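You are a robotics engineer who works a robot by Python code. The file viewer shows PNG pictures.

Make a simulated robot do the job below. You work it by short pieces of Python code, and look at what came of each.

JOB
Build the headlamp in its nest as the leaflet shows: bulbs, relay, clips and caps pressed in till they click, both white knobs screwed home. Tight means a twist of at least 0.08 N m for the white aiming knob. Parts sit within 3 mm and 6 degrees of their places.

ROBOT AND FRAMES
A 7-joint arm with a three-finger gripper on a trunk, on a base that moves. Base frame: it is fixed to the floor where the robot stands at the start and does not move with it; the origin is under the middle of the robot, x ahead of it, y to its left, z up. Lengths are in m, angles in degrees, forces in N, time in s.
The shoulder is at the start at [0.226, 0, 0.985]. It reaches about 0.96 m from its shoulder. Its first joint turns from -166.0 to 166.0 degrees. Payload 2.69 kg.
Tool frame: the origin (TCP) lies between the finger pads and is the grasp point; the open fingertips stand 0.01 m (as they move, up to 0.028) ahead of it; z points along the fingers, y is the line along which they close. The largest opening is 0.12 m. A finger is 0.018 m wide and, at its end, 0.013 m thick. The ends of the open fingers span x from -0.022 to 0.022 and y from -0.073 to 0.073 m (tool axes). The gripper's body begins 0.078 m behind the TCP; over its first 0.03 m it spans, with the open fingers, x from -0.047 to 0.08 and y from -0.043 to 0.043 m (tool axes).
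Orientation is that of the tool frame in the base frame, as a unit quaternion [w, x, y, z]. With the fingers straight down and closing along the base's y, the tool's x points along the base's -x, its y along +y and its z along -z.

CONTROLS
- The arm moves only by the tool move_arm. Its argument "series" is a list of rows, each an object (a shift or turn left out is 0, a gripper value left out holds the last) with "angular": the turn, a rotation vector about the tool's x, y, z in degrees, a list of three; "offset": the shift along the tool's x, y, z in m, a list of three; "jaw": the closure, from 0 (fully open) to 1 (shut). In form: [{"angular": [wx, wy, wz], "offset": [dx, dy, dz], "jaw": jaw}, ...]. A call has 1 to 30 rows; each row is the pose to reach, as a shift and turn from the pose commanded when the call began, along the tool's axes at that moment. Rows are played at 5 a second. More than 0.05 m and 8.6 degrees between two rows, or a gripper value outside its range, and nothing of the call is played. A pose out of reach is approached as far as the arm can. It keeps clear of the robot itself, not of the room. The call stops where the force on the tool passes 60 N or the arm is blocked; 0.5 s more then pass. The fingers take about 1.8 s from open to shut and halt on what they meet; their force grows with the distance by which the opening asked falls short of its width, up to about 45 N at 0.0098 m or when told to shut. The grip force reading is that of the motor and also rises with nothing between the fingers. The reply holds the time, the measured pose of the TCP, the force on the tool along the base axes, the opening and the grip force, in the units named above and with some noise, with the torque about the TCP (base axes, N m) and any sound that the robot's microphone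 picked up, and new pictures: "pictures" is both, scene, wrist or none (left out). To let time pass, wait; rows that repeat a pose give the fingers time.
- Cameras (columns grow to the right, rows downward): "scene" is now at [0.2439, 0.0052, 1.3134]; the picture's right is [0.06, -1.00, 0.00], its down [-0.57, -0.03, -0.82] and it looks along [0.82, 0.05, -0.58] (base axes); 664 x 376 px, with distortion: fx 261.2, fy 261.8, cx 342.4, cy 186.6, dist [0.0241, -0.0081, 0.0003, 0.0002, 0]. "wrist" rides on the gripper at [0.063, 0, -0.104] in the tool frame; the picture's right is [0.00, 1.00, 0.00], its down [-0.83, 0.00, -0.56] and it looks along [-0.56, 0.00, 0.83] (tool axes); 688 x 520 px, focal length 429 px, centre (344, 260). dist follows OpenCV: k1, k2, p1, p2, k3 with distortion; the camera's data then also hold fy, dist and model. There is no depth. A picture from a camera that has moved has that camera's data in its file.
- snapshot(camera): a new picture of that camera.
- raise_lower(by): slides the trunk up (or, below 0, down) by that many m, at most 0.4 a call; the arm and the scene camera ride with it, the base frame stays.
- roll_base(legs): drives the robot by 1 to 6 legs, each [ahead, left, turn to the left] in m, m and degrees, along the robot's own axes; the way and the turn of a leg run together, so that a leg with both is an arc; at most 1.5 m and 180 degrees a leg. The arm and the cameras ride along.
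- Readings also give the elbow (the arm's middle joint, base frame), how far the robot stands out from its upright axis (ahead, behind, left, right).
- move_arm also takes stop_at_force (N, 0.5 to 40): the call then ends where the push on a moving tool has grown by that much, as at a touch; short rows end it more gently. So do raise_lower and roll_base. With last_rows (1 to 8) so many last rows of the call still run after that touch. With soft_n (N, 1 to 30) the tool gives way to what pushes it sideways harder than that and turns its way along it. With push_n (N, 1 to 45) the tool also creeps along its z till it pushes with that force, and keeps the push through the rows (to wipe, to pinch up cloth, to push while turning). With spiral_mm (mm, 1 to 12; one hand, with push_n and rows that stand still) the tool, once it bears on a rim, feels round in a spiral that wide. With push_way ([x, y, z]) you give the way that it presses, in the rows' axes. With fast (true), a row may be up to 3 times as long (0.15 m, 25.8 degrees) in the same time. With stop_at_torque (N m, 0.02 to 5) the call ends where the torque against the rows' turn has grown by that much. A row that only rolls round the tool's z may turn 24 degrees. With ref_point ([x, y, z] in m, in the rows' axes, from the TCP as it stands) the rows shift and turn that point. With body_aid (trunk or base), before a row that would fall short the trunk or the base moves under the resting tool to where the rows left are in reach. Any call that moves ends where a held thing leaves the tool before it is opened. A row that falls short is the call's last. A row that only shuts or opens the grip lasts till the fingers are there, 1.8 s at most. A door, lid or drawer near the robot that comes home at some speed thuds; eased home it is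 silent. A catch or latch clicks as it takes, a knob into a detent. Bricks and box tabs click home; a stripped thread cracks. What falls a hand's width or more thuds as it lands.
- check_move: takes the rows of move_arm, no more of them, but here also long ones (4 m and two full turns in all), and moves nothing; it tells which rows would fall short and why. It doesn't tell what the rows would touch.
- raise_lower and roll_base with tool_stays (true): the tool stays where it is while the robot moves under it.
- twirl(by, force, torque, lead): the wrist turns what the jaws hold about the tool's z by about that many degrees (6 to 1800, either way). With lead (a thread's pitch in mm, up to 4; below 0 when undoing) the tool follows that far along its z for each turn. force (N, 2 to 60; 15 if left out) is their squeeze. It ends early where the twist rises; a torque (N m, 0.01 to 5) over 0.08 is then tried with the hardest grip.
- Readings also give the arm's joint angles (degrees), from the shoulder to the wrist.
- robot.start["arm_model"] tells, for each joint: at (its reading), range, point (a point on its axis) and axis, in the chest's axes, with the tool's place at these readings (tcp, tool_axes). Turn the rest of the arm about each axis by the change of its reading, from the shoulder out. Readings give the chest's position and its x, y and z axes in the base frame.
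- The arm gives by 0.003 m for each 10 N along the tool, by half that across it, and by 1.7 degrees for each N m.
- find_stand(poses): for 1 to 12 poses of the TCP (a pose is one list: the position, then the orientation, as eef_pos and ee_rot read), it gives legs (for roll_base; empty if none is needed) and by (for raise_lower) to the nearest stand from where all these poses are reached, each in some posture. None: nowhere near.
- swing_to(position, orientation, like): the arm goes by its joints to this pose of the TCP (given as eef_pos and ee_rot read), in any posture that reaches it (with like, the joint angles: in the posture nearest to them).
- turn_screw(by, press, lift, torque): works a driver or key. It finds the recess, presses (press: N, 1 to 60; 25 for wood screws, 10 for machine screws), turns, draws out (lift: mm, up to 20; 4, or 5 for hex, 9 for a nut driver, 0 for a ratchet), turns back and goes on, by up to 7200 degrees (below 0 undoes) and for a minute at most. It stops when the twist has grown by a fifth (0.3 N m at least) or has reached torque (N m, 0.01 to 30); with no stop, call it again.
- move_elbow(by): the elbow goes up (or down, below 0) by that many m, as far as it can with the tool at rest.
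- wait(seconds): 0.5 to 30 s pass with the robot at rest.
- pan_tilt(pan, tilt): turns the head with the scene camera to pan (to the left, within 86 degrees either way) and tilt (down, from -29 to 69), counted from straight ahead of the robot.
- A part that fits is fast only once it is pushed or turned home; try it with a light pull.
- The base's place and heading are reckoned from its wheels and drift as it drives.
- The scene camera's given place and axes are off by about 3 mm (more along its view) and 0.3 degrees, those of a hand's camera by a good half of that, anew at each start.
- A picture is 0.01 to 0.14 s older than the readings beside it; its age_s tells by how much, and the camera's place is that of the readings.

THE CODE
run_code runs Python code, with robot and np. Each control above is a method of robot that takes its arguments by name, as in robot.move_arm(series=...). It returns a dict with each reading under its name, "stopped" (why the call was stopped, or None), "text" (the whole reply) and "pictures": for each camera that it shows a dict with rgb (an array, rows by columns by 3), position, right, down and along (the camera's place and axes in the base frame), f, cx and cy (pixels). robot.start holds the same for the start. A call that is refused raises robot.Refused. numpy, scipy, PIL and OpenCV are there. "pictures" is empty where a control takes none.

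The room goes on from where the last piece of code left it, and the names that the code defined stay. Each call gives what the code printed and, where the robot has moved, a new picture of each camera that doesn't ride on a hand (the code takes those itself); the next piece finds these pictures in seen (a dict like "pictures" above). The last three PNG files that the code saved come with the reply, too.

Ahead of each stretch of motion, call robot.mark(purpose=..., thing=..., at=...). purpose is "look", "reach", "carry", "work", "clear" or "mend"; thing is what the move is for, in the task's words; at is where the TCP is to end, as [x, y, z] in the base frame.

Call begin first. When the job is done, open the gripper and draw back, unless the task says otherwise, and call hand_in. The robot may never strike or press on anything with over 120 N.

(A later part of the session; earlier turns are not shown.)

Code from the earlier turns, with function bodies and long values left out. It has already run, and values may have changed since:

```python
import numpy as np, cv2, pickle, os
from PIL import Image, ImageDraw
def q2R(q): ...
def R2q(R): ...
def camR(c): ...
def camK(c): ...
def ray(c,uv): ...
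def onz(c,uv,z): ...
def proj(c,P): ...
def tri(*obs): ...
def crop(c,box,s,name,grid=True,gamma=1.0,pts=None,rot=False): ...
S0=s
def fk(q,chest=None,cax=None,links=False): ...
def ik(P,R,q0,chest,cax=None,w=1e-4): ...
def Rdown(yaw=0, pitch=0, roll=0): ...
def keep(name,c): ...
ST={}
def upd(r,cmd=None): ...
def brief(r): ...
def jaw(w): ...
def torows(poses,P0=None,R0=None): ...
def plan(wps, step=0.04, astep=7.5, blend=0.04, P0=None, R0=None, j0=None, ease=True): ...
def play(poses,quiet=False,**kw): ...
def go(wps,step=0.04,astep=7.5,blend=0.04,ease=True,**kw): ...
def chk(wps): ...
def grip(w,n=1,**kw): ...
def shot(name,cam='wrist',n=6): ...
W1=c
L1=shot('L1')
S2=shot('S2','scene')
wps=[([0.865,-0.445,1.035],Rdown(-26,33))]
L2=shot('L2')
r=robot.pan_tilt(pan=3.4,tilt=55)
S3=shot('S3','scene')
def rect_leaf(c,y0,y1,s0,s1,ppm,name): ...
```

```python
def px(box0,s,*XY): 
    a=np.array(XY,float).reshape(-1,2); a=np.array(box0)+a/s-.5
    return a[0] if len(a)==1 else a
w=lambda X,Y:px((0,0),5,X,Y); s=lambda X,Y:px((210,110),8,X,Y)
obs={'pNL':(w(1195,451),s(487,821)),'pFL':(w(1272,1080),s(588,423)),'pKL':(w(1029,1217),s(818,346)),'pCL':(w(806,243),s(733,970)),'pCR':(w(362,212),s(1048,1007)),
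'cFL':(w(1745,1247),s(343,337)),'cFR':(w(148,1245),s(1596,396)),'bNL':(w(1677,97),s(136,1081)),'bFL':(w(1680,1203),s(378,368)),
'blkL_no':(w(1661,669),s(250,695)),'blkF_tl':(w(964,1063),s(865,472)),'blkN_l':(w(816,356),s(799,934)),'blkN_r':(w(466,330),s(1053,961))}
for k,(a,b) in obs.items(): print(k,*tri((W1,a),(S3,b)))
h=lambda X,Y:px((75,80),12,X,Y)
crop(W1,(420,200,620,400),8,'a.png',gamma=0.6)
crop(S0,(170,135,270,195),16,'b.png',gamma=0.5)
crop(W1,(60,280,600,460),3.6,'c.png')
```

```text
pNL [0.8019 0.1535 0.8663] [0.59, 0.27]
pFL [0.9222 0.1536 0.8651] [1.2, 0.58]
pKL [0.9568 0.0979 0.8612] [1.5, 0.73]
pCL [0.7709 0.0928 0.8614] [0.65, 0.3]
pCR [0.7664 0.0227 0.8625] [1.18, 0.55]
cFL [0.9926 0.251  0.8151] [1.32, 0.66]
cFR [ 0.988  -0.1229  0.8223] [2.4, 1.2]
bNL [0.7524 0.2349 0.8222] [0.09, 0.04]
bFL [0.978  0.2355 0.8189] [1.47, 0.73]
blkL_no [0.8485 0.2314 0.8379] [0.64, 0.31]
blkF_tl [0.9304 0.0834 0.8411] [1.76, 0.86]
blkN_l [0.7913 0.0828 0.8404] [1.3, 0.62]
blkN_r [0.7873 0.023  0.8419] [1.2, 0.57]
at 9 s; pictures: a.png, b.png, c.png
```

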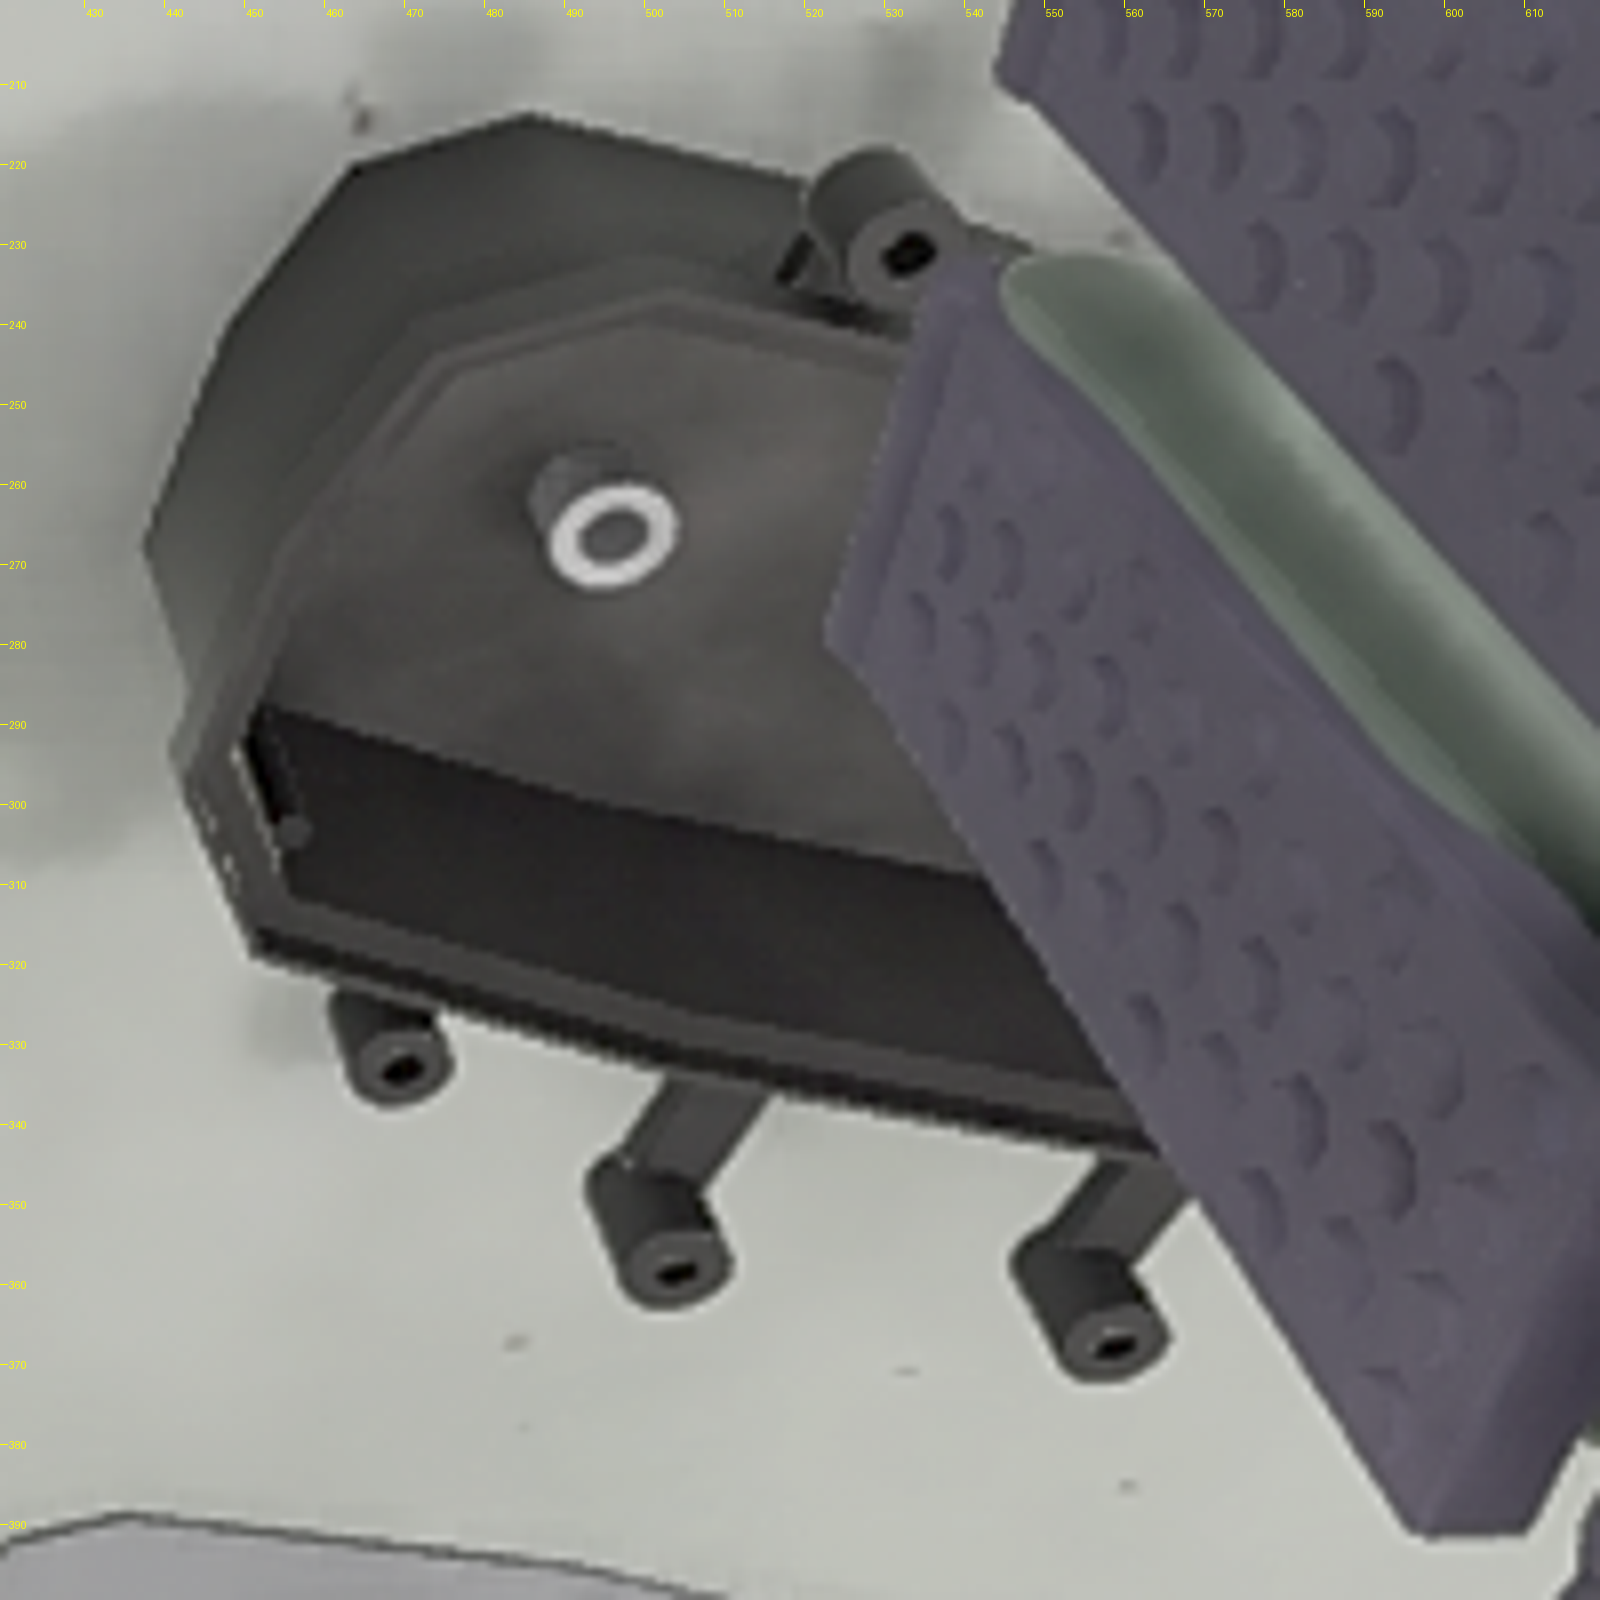

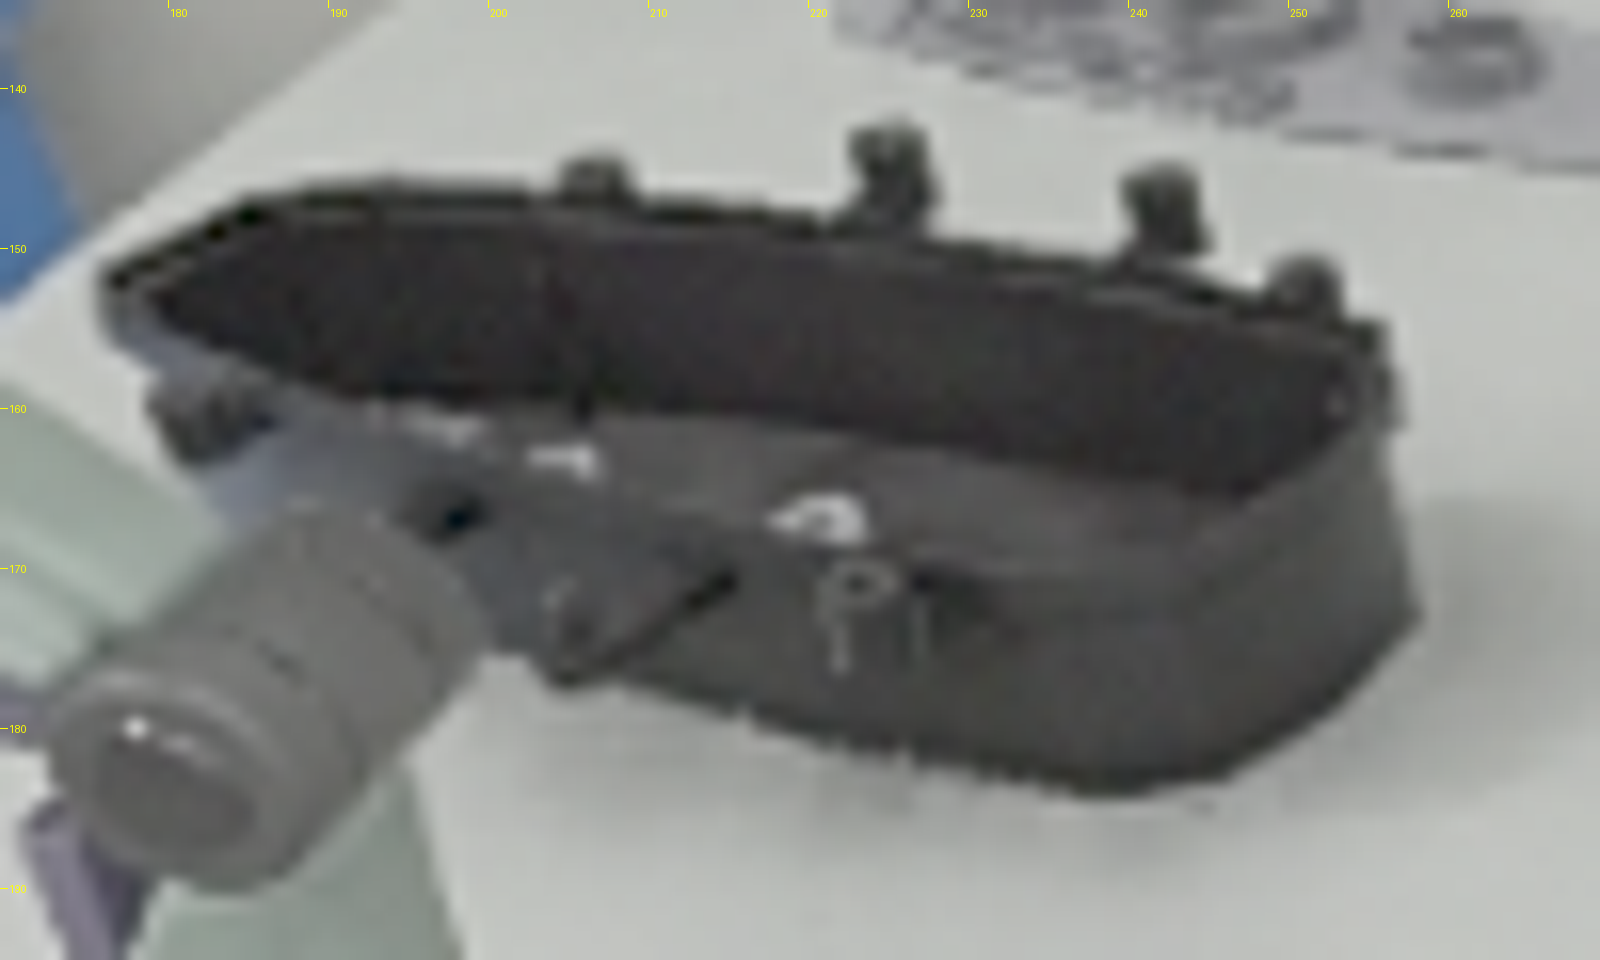

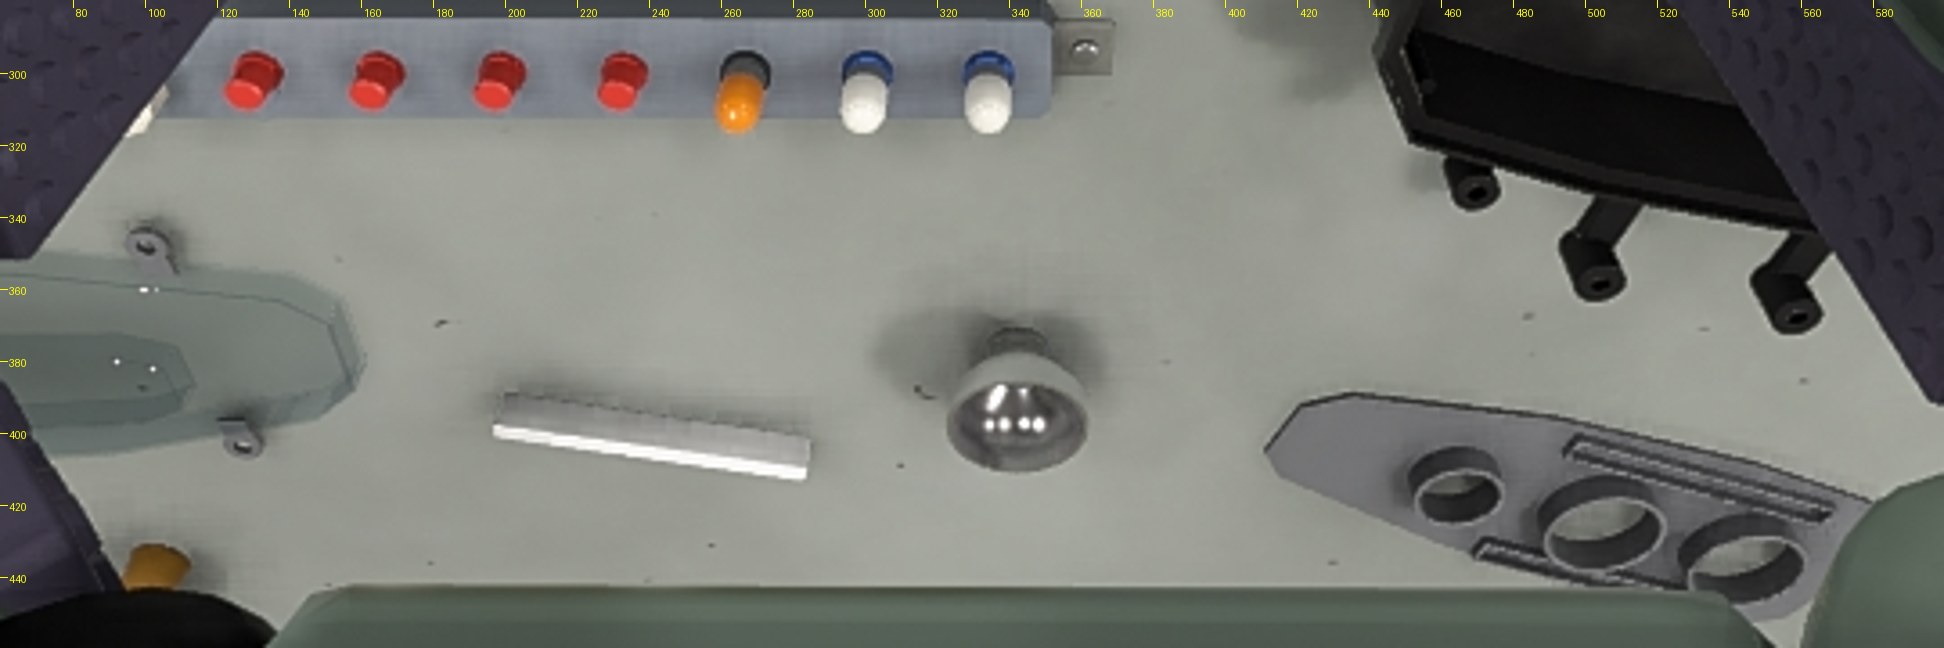

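```python
a=lambda X,Y:px((420,200),8,X,Y); c=lambda X,Y:px((60,280),3.6,X,Y); s3=lambda X,Y:px((0,0),3,X,Y)
obs2={'sock3':(a(614,536),h(1295,725)),'clipNR':(a(902,254),h(952,833)),'clipFR':(a(400,1067),h(1478,345)),'knobR':(a(675,1268),h(1312,203)),'knobL':(a(1113,1343),h(1012,137)),
'b1':(a(531,114),h(1315,1014)),'b2':(a(354,166),h(1440,990)),'b3':(a(143,547),h(1667,748)),'rimFR':(a(255,958),h(1555,425)),
'clip1':(c(617,93),s(847,143)),'clip4':(c(245,92),s(1256,161)),'bowl':(c(1018,430),s3(822,249)),'bez_s':(c(1458,497),s3(657,220)),'bez_m':(c(1605,535),s3(602,200)),'bez_b':(c(1746,568),s3(545,186)),'beztip':(c(1266,452),s3(737,242)),
'barl':(c(806,472),s3(927,241)),'barr':(c(494,430),s3(1054,261)),'ear1':(c(146,245),s3(1178,340)),'ear2':(c(243,443),s3(1169,263))}
for k,(p,q) in obs2.items(): print(k,*tri((W1,p),(S3,q)))
for k,uv,z in [('sock1',h(697,552),0.822),('sock2',h(985,637),0.822),('relaysock',h(520,510),0.82),('clipNL',h(192,545),.868),('clipFL',h(682,182),.868),('tipL',h(105,395),.868),('capL',h(325,740),.868),('capR',h(615,852),.868)]: print(k,onz(S3,uv,z))
for k,uv,z in [('amber',s3(1232,215),0.805),('cap2',s3(1303,211),.808),('cap1',s3(1388,722),.808),('relay',s3(1525,765),.82),('bowl1',s3(135,705),.805),('bar1a',s3(398,673),.818),('bar1b',s3(605,604),.818),('ear3',s3(1360,259),.808),('lenstip',s3(1107,293),.81)]: print(k,onz(S3,uv,z))
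crop(S3,(360,45,470,125),14,'a.png')
crop(S2,(360,155,460,230),14,'b.png')
crop(S3,(445,225,535,270),14,'c.png',gamma=.7)
```

```text
sock3 [1.0194 0.4341 0.814 ] [0.4, 0.2]
clipNR [0.9431 0.4416 0.8611] [0.55, 0.27]
clipFR [1.0891 0.4022 0.8574] [0.97, 0.48]
knobR [1.1314 0.4538 0.8588] [1.18, 0.59]
knobL [1.1556 0.5343 0.8534] [0.67, 0.34]
b1 [0.9564 0.4134 0.7966] [0.57, 0.29]
b2 [0.9619 0.3875 0.8008] [0.4, 0.2]
b3 [1.0297 0.3647 0.8021] [0.63, 0.32]
rimFR [1.0644 0.3757 0.8593] [1.48, 0.74]
clip1 [1.0626 0.1051 0.8371] [1.13, 0.57]
clip4 [ 1.0608 -0.0215  0.8389] [1.33, 0.67]
bowl [1.2315 0.2447 0.8436] [1.42, 0.73]
bez_s [1.3177 0.4444 0.8115] [1.45, 0.76]
bez_m [1.3598 0.5226 0.8035] [0.37, 0.19]
bez_b [1.3869 0.5976 0.8017] [0.9, 0.48]
beztip [1.2968 0.3565 0.8036] [1.32, 0.69]
barl [1.2829 0.1537 0.8238] [1.99, 1.03]
barr [1.2536 0.0252 0.826 ] [1.6, 0.83]
ear1 [ 1.1515 -0.0913  0.8203] [1.87, 0.95]
ear2 [ 1.2732 -0.0885  0.8162] [2.24, 1.16]
sock1 [1.0526 0.5724 0.822 ]
sock2 [1.0318 0.5007 0.822 ]
relaysock [1.0648 0.6189 0.82  ]
clipNL [1.0004 0.6116 0.868 ]
clipFL [1.1146 0.5774 0.868 ]
tipL [1.0409 0.6546 0.868 ]
capL [0.9525 0.5569 0.868 ]
capR [0.9294 0.4908 0.868 ]
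amber [ 1.373 -0.16   0.805]
cap2 [ 1.3795 -0.2349  0.808 ]
cap1 [ 0.7954 -0.2106  0.808 ]
relay [ 0.7673 -0.2817  0.82  ]
bowl1 [0.759  0.6028 0.805 ]
bar1a [0.7856 0.4337 0.818 ]
bar1b [0.8454 0.3199 0.818 ]
ear3 [ 1.297  -0.2804  0.808 ]
lenstip [ 1.2253 -0.0271  0.81  ]
at 9 s; pictures: a.png, b.png, c.png
```

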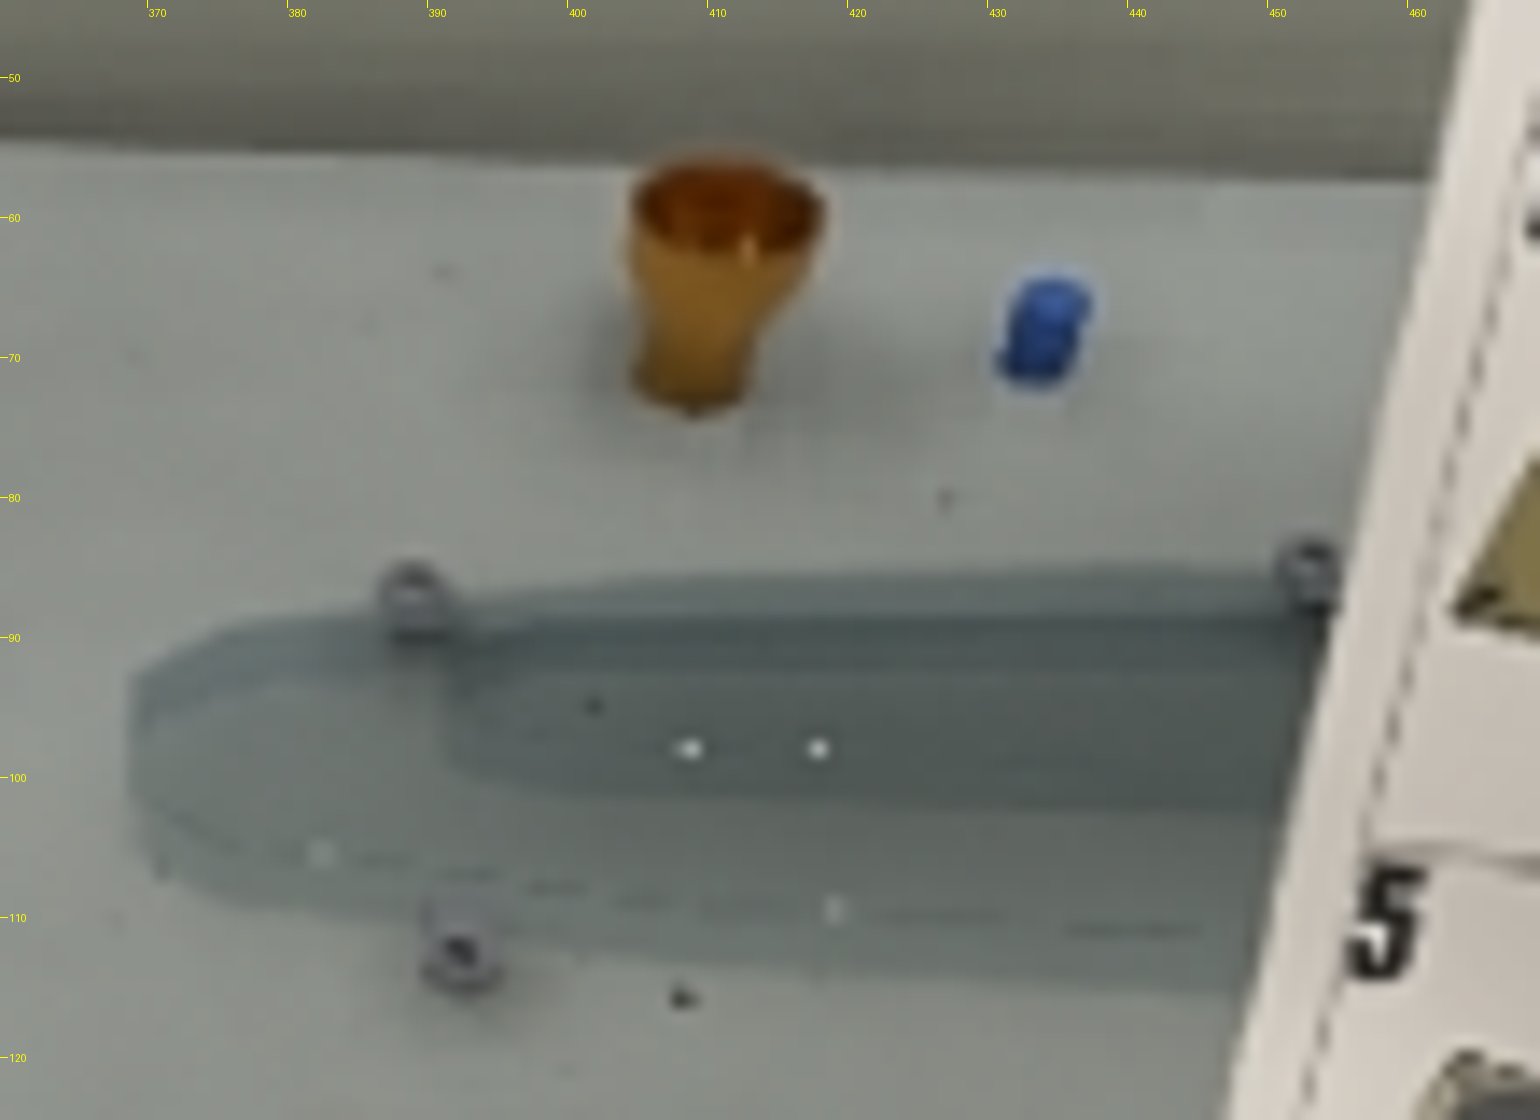

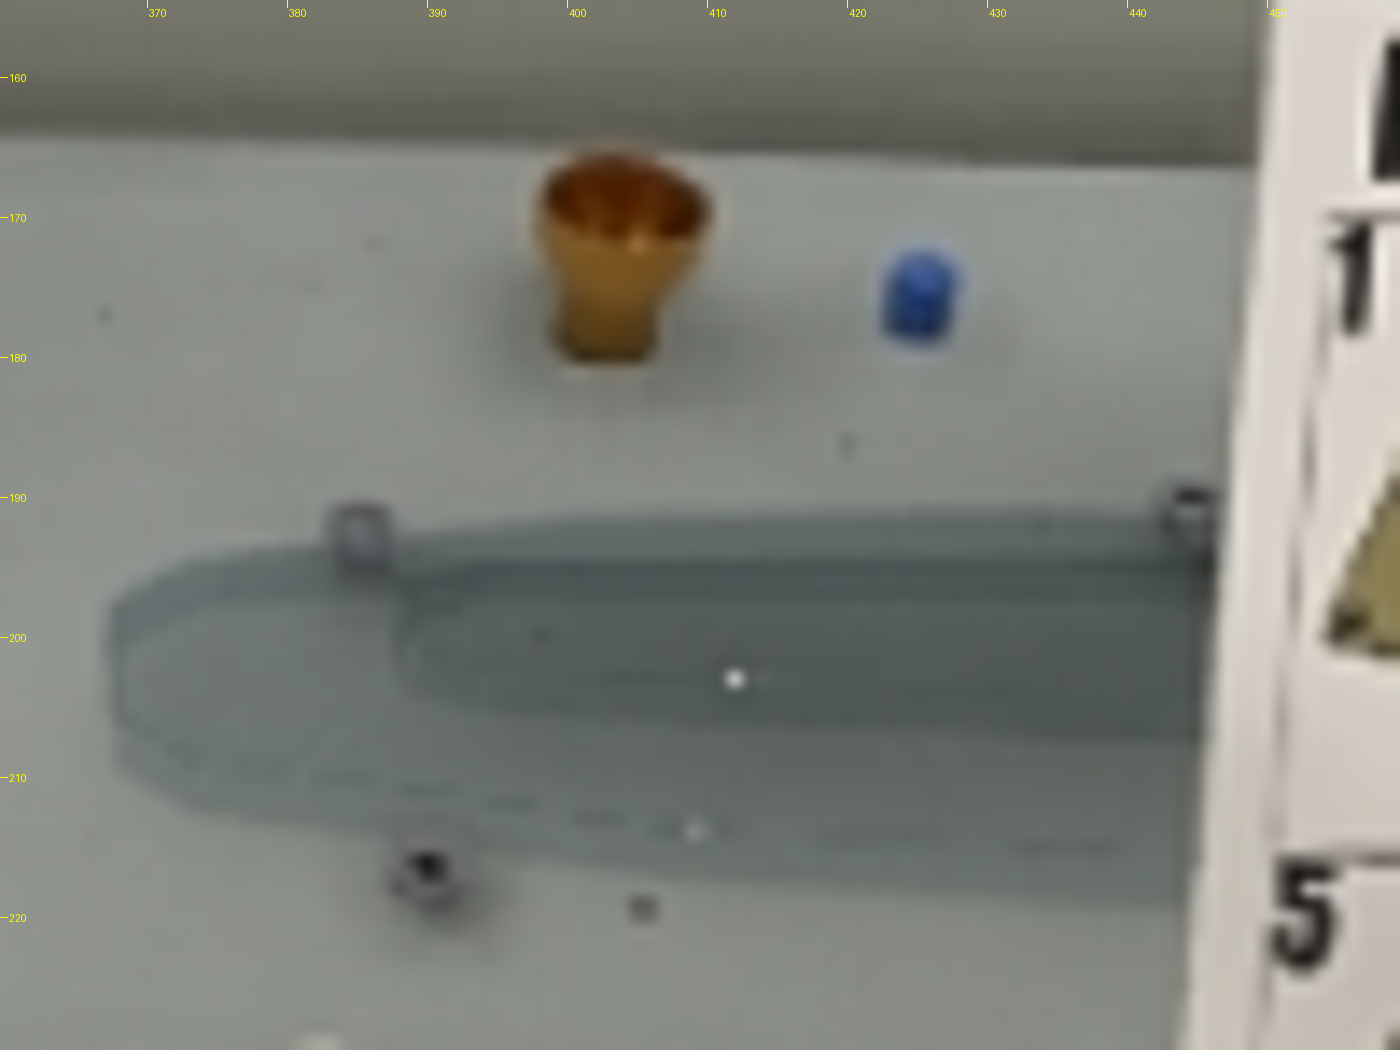

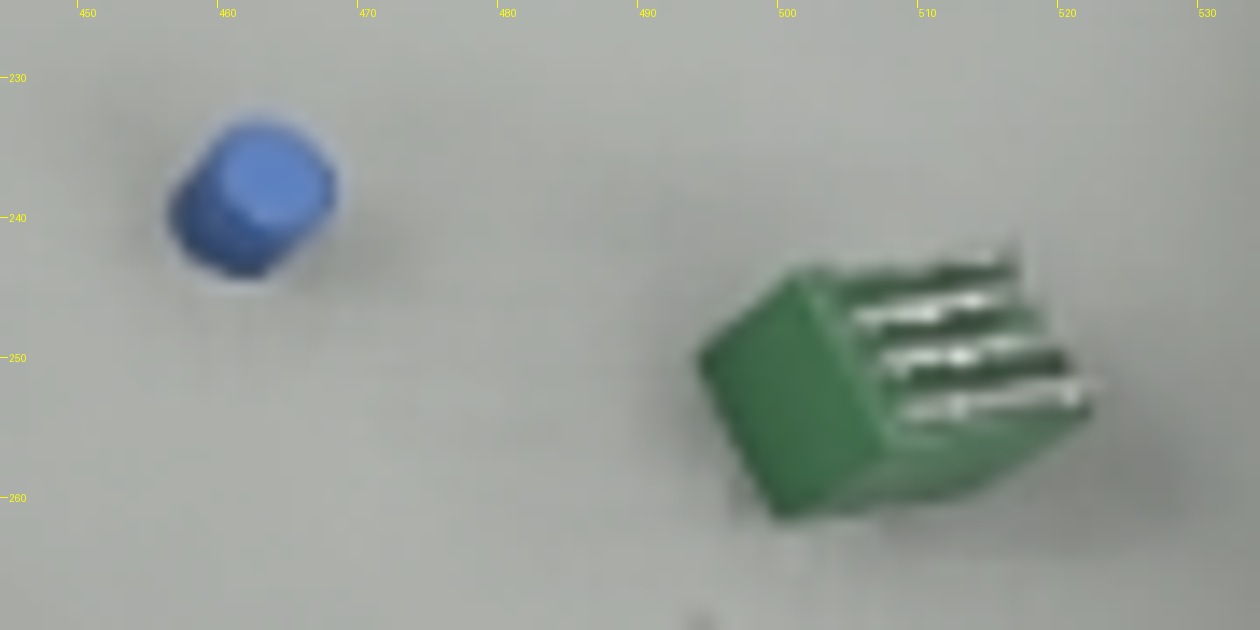

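```python
def pose(P,R): return [float(x) for x in P]+R2q(R)
def fs(ps):
    r=robot.find_stand(poses=[pose(*p) for p in ps]); print(r['text'] if r else r)
fs([([1.04,0.52,0.86],Rdown(-105)),([0.86,0.055,0.88],Rdown(-90))])
fs([([1.373,-0.16,0.86],Rdown(0))])
fs([([1.38,-0.235,0.835],Rdown(0))])
fs([([1.36,0.52,0.835],Rdown(-110))])
fs([([1.36,0.52,0.835],Rdown(-110)),([0.86,0.055,0.89],Rdown(90))])
fs([([1.6,0.1,0.835],Rdown(0))])
fs([([1.48,0.1,0.835],Rdown(0))])
print(ST['r']['text'])
```

```text
legs: [[0.075, 0.15, 0.0]]
by: -0.1
legs: [[0.225, -0.15, 0.0]]
by: 0.0
legs: [[0.225, -0.225, 0.0]]
by: 0.0
legs: [[0.225, 0.375, 0.0]]
by: 0.0
legs: [[0.225, 0.375, 0.0]]
by: 0.0
legs: None
by: None
legs: None
by: None
t: 8.0
eef_pos: [0.8655, -0.445, 1.0353]
ee_rot: [0.276, 0.218, 0.934, -0.063]
force: [-0.1, 0.1, -0.1]
ft_torque: [-0.03, 0.02, -0.01]
gripper_width: 0.1202
grasp_force: 0.1
joint angles: [111.0, 90.4, -51.2, 104.1, -90.9, 96.4, -161.2]
elbow: [0.4709, -0.3434, 1.0086]
joints allow a turn about the tool's z of: [330.0, -10.0]
trunk travel left (down, up): [-0.562, 0.051]
robot x, y, heading: [0.3451, 0.0002, 0.1]
stands out: [0.571, 0.306, 0.306, 0.521]
chest position: [0.4714, 0.0046, 0.983]
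chest axes: [[1.0, 0.0033, 0.0], [-0.0033, 1.0, 0.0], [0.0, 0.0, 1.0]]
head pan, tilt: [3.4, 35.2]
at 9 s; pictures: scene
```

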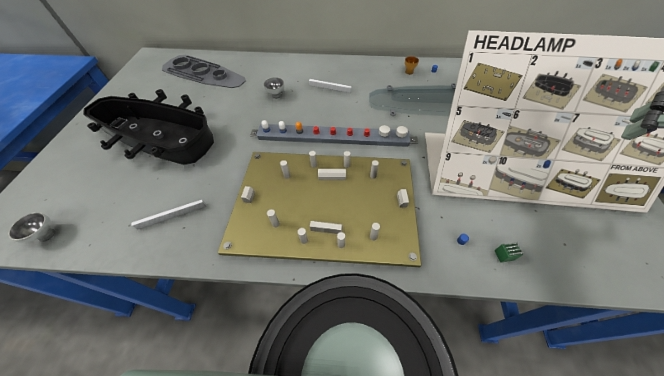

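```python
robot.mark(purpose='reach',thing='housing',at=[1.04,0.52,0.87])
r=upd(robot.roll_base(legs=[[-0.015,0.17,0]])); brief(r); print(r['robot x, y, heading'],r['chest position'])
wps=[([0.86,-0.16,1.05],Rdown(-35,15)),([0.87,0.02,1.03],Rdown(-45,0))]
chk(wps+[([0.88,0.17,1.03],Rdown(-90)),([1.055,0.58,1.02],Rdown(-105))])
```

```text
t 11.4 P [0.8488, -0.2706, 1.0343] ypr [-26.2  33.    0.2] F [-0.3, 1.3, 0.9] T [-0.01, 0.01, 0.02] w 0.1202 g 0.0 q [111.0, 90.4, -51.2, 104.2, -90.9, 96.4, -161.2]  
[0.3267, 0.1787, 0.0] [0.4569, 0.178, 0.9827]
every row is in reach
at 11 s; pictures: scene
```

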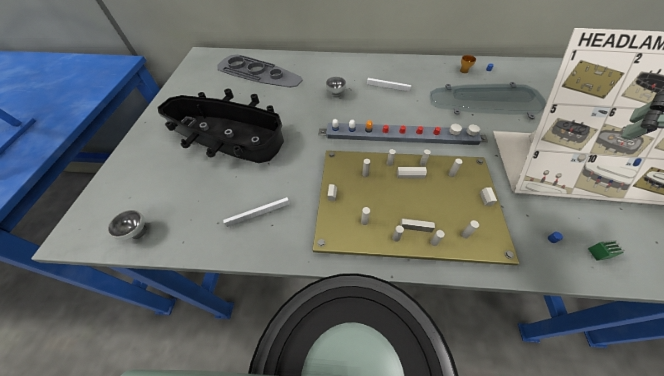

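```python
S4=shot('S4','scene')
robot.mark(purpose='reach',thing='housing',at=[1.04,0.52,0.87])
r=go([([0.81,0.02,1.03],Rdown(-26,0))])
N1=shot('N1')
r=go([([0.87,0.20,1.03],Rdown(-85))])
N2=shot('N2')
r=go([([1.065,0.625,1.02],Rdown(-105))])
H1=shot('H1')
crop(N1,(0,0,688,450),2.5,'a.png');crop(N2,(0,0,688,450),2.5,'b.png');crop(H1,(0,0,688,450),2.5,'c.png',gamma=.6)
```

```text
t 13.6 P [0.8089, 0.0188, 1.0295] ypr [-26.2   0.1  -0.1] F [-0.6, -0.3, 0.3] T [0.02, 0.02, 0.01] w 0.1202 g 0.0 q [102.0, 111.6, -51.4, 121.9, -49.7, 107.4, -119.6]  
   > joints allow a turn about the tool's z of: [0.0, -50.0]
t 14.7 P [0.8268, 0.0669, 1.0309] ypr [-41.7   0.1  -0.1] F [0.2, -0.5, -0.2] T [0.0, 0.0, -0.02] w 0.1202 g 0.0 q [93.5, 112.3, -50.8, 122.6, -48.6, 106.8, -94.6]  
   > out of reach, approached as far as the arm can: row 3 (row 3: the arm would meet the robot's body; short by 0.01 m and 3.0 degrees)
   > joints allow a turn about the tool's z of: [0.0, -80.0]
t 19.0 P [1.0603, 0.6194, 1.0192] ypr [-104.3    0.    -0.2] F [-1.2, -0.2, -0.1] T [0.01, 0.01, 0.01] w 0.1202 g 0.0 q [-36.2, 113.0, -104.1, 8.8, -72.4, 110.7, -30.1]  
   > out of reach, approached as far as the arm can: row 17 (row 17: the arm is stretched; short by 0.006 m and 1.0 degrees)
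   > joints allow a turn about the tool's z of: [200.0, -140.0]
at 19 s; pictures: scene, a.png, b.png, c.png
```

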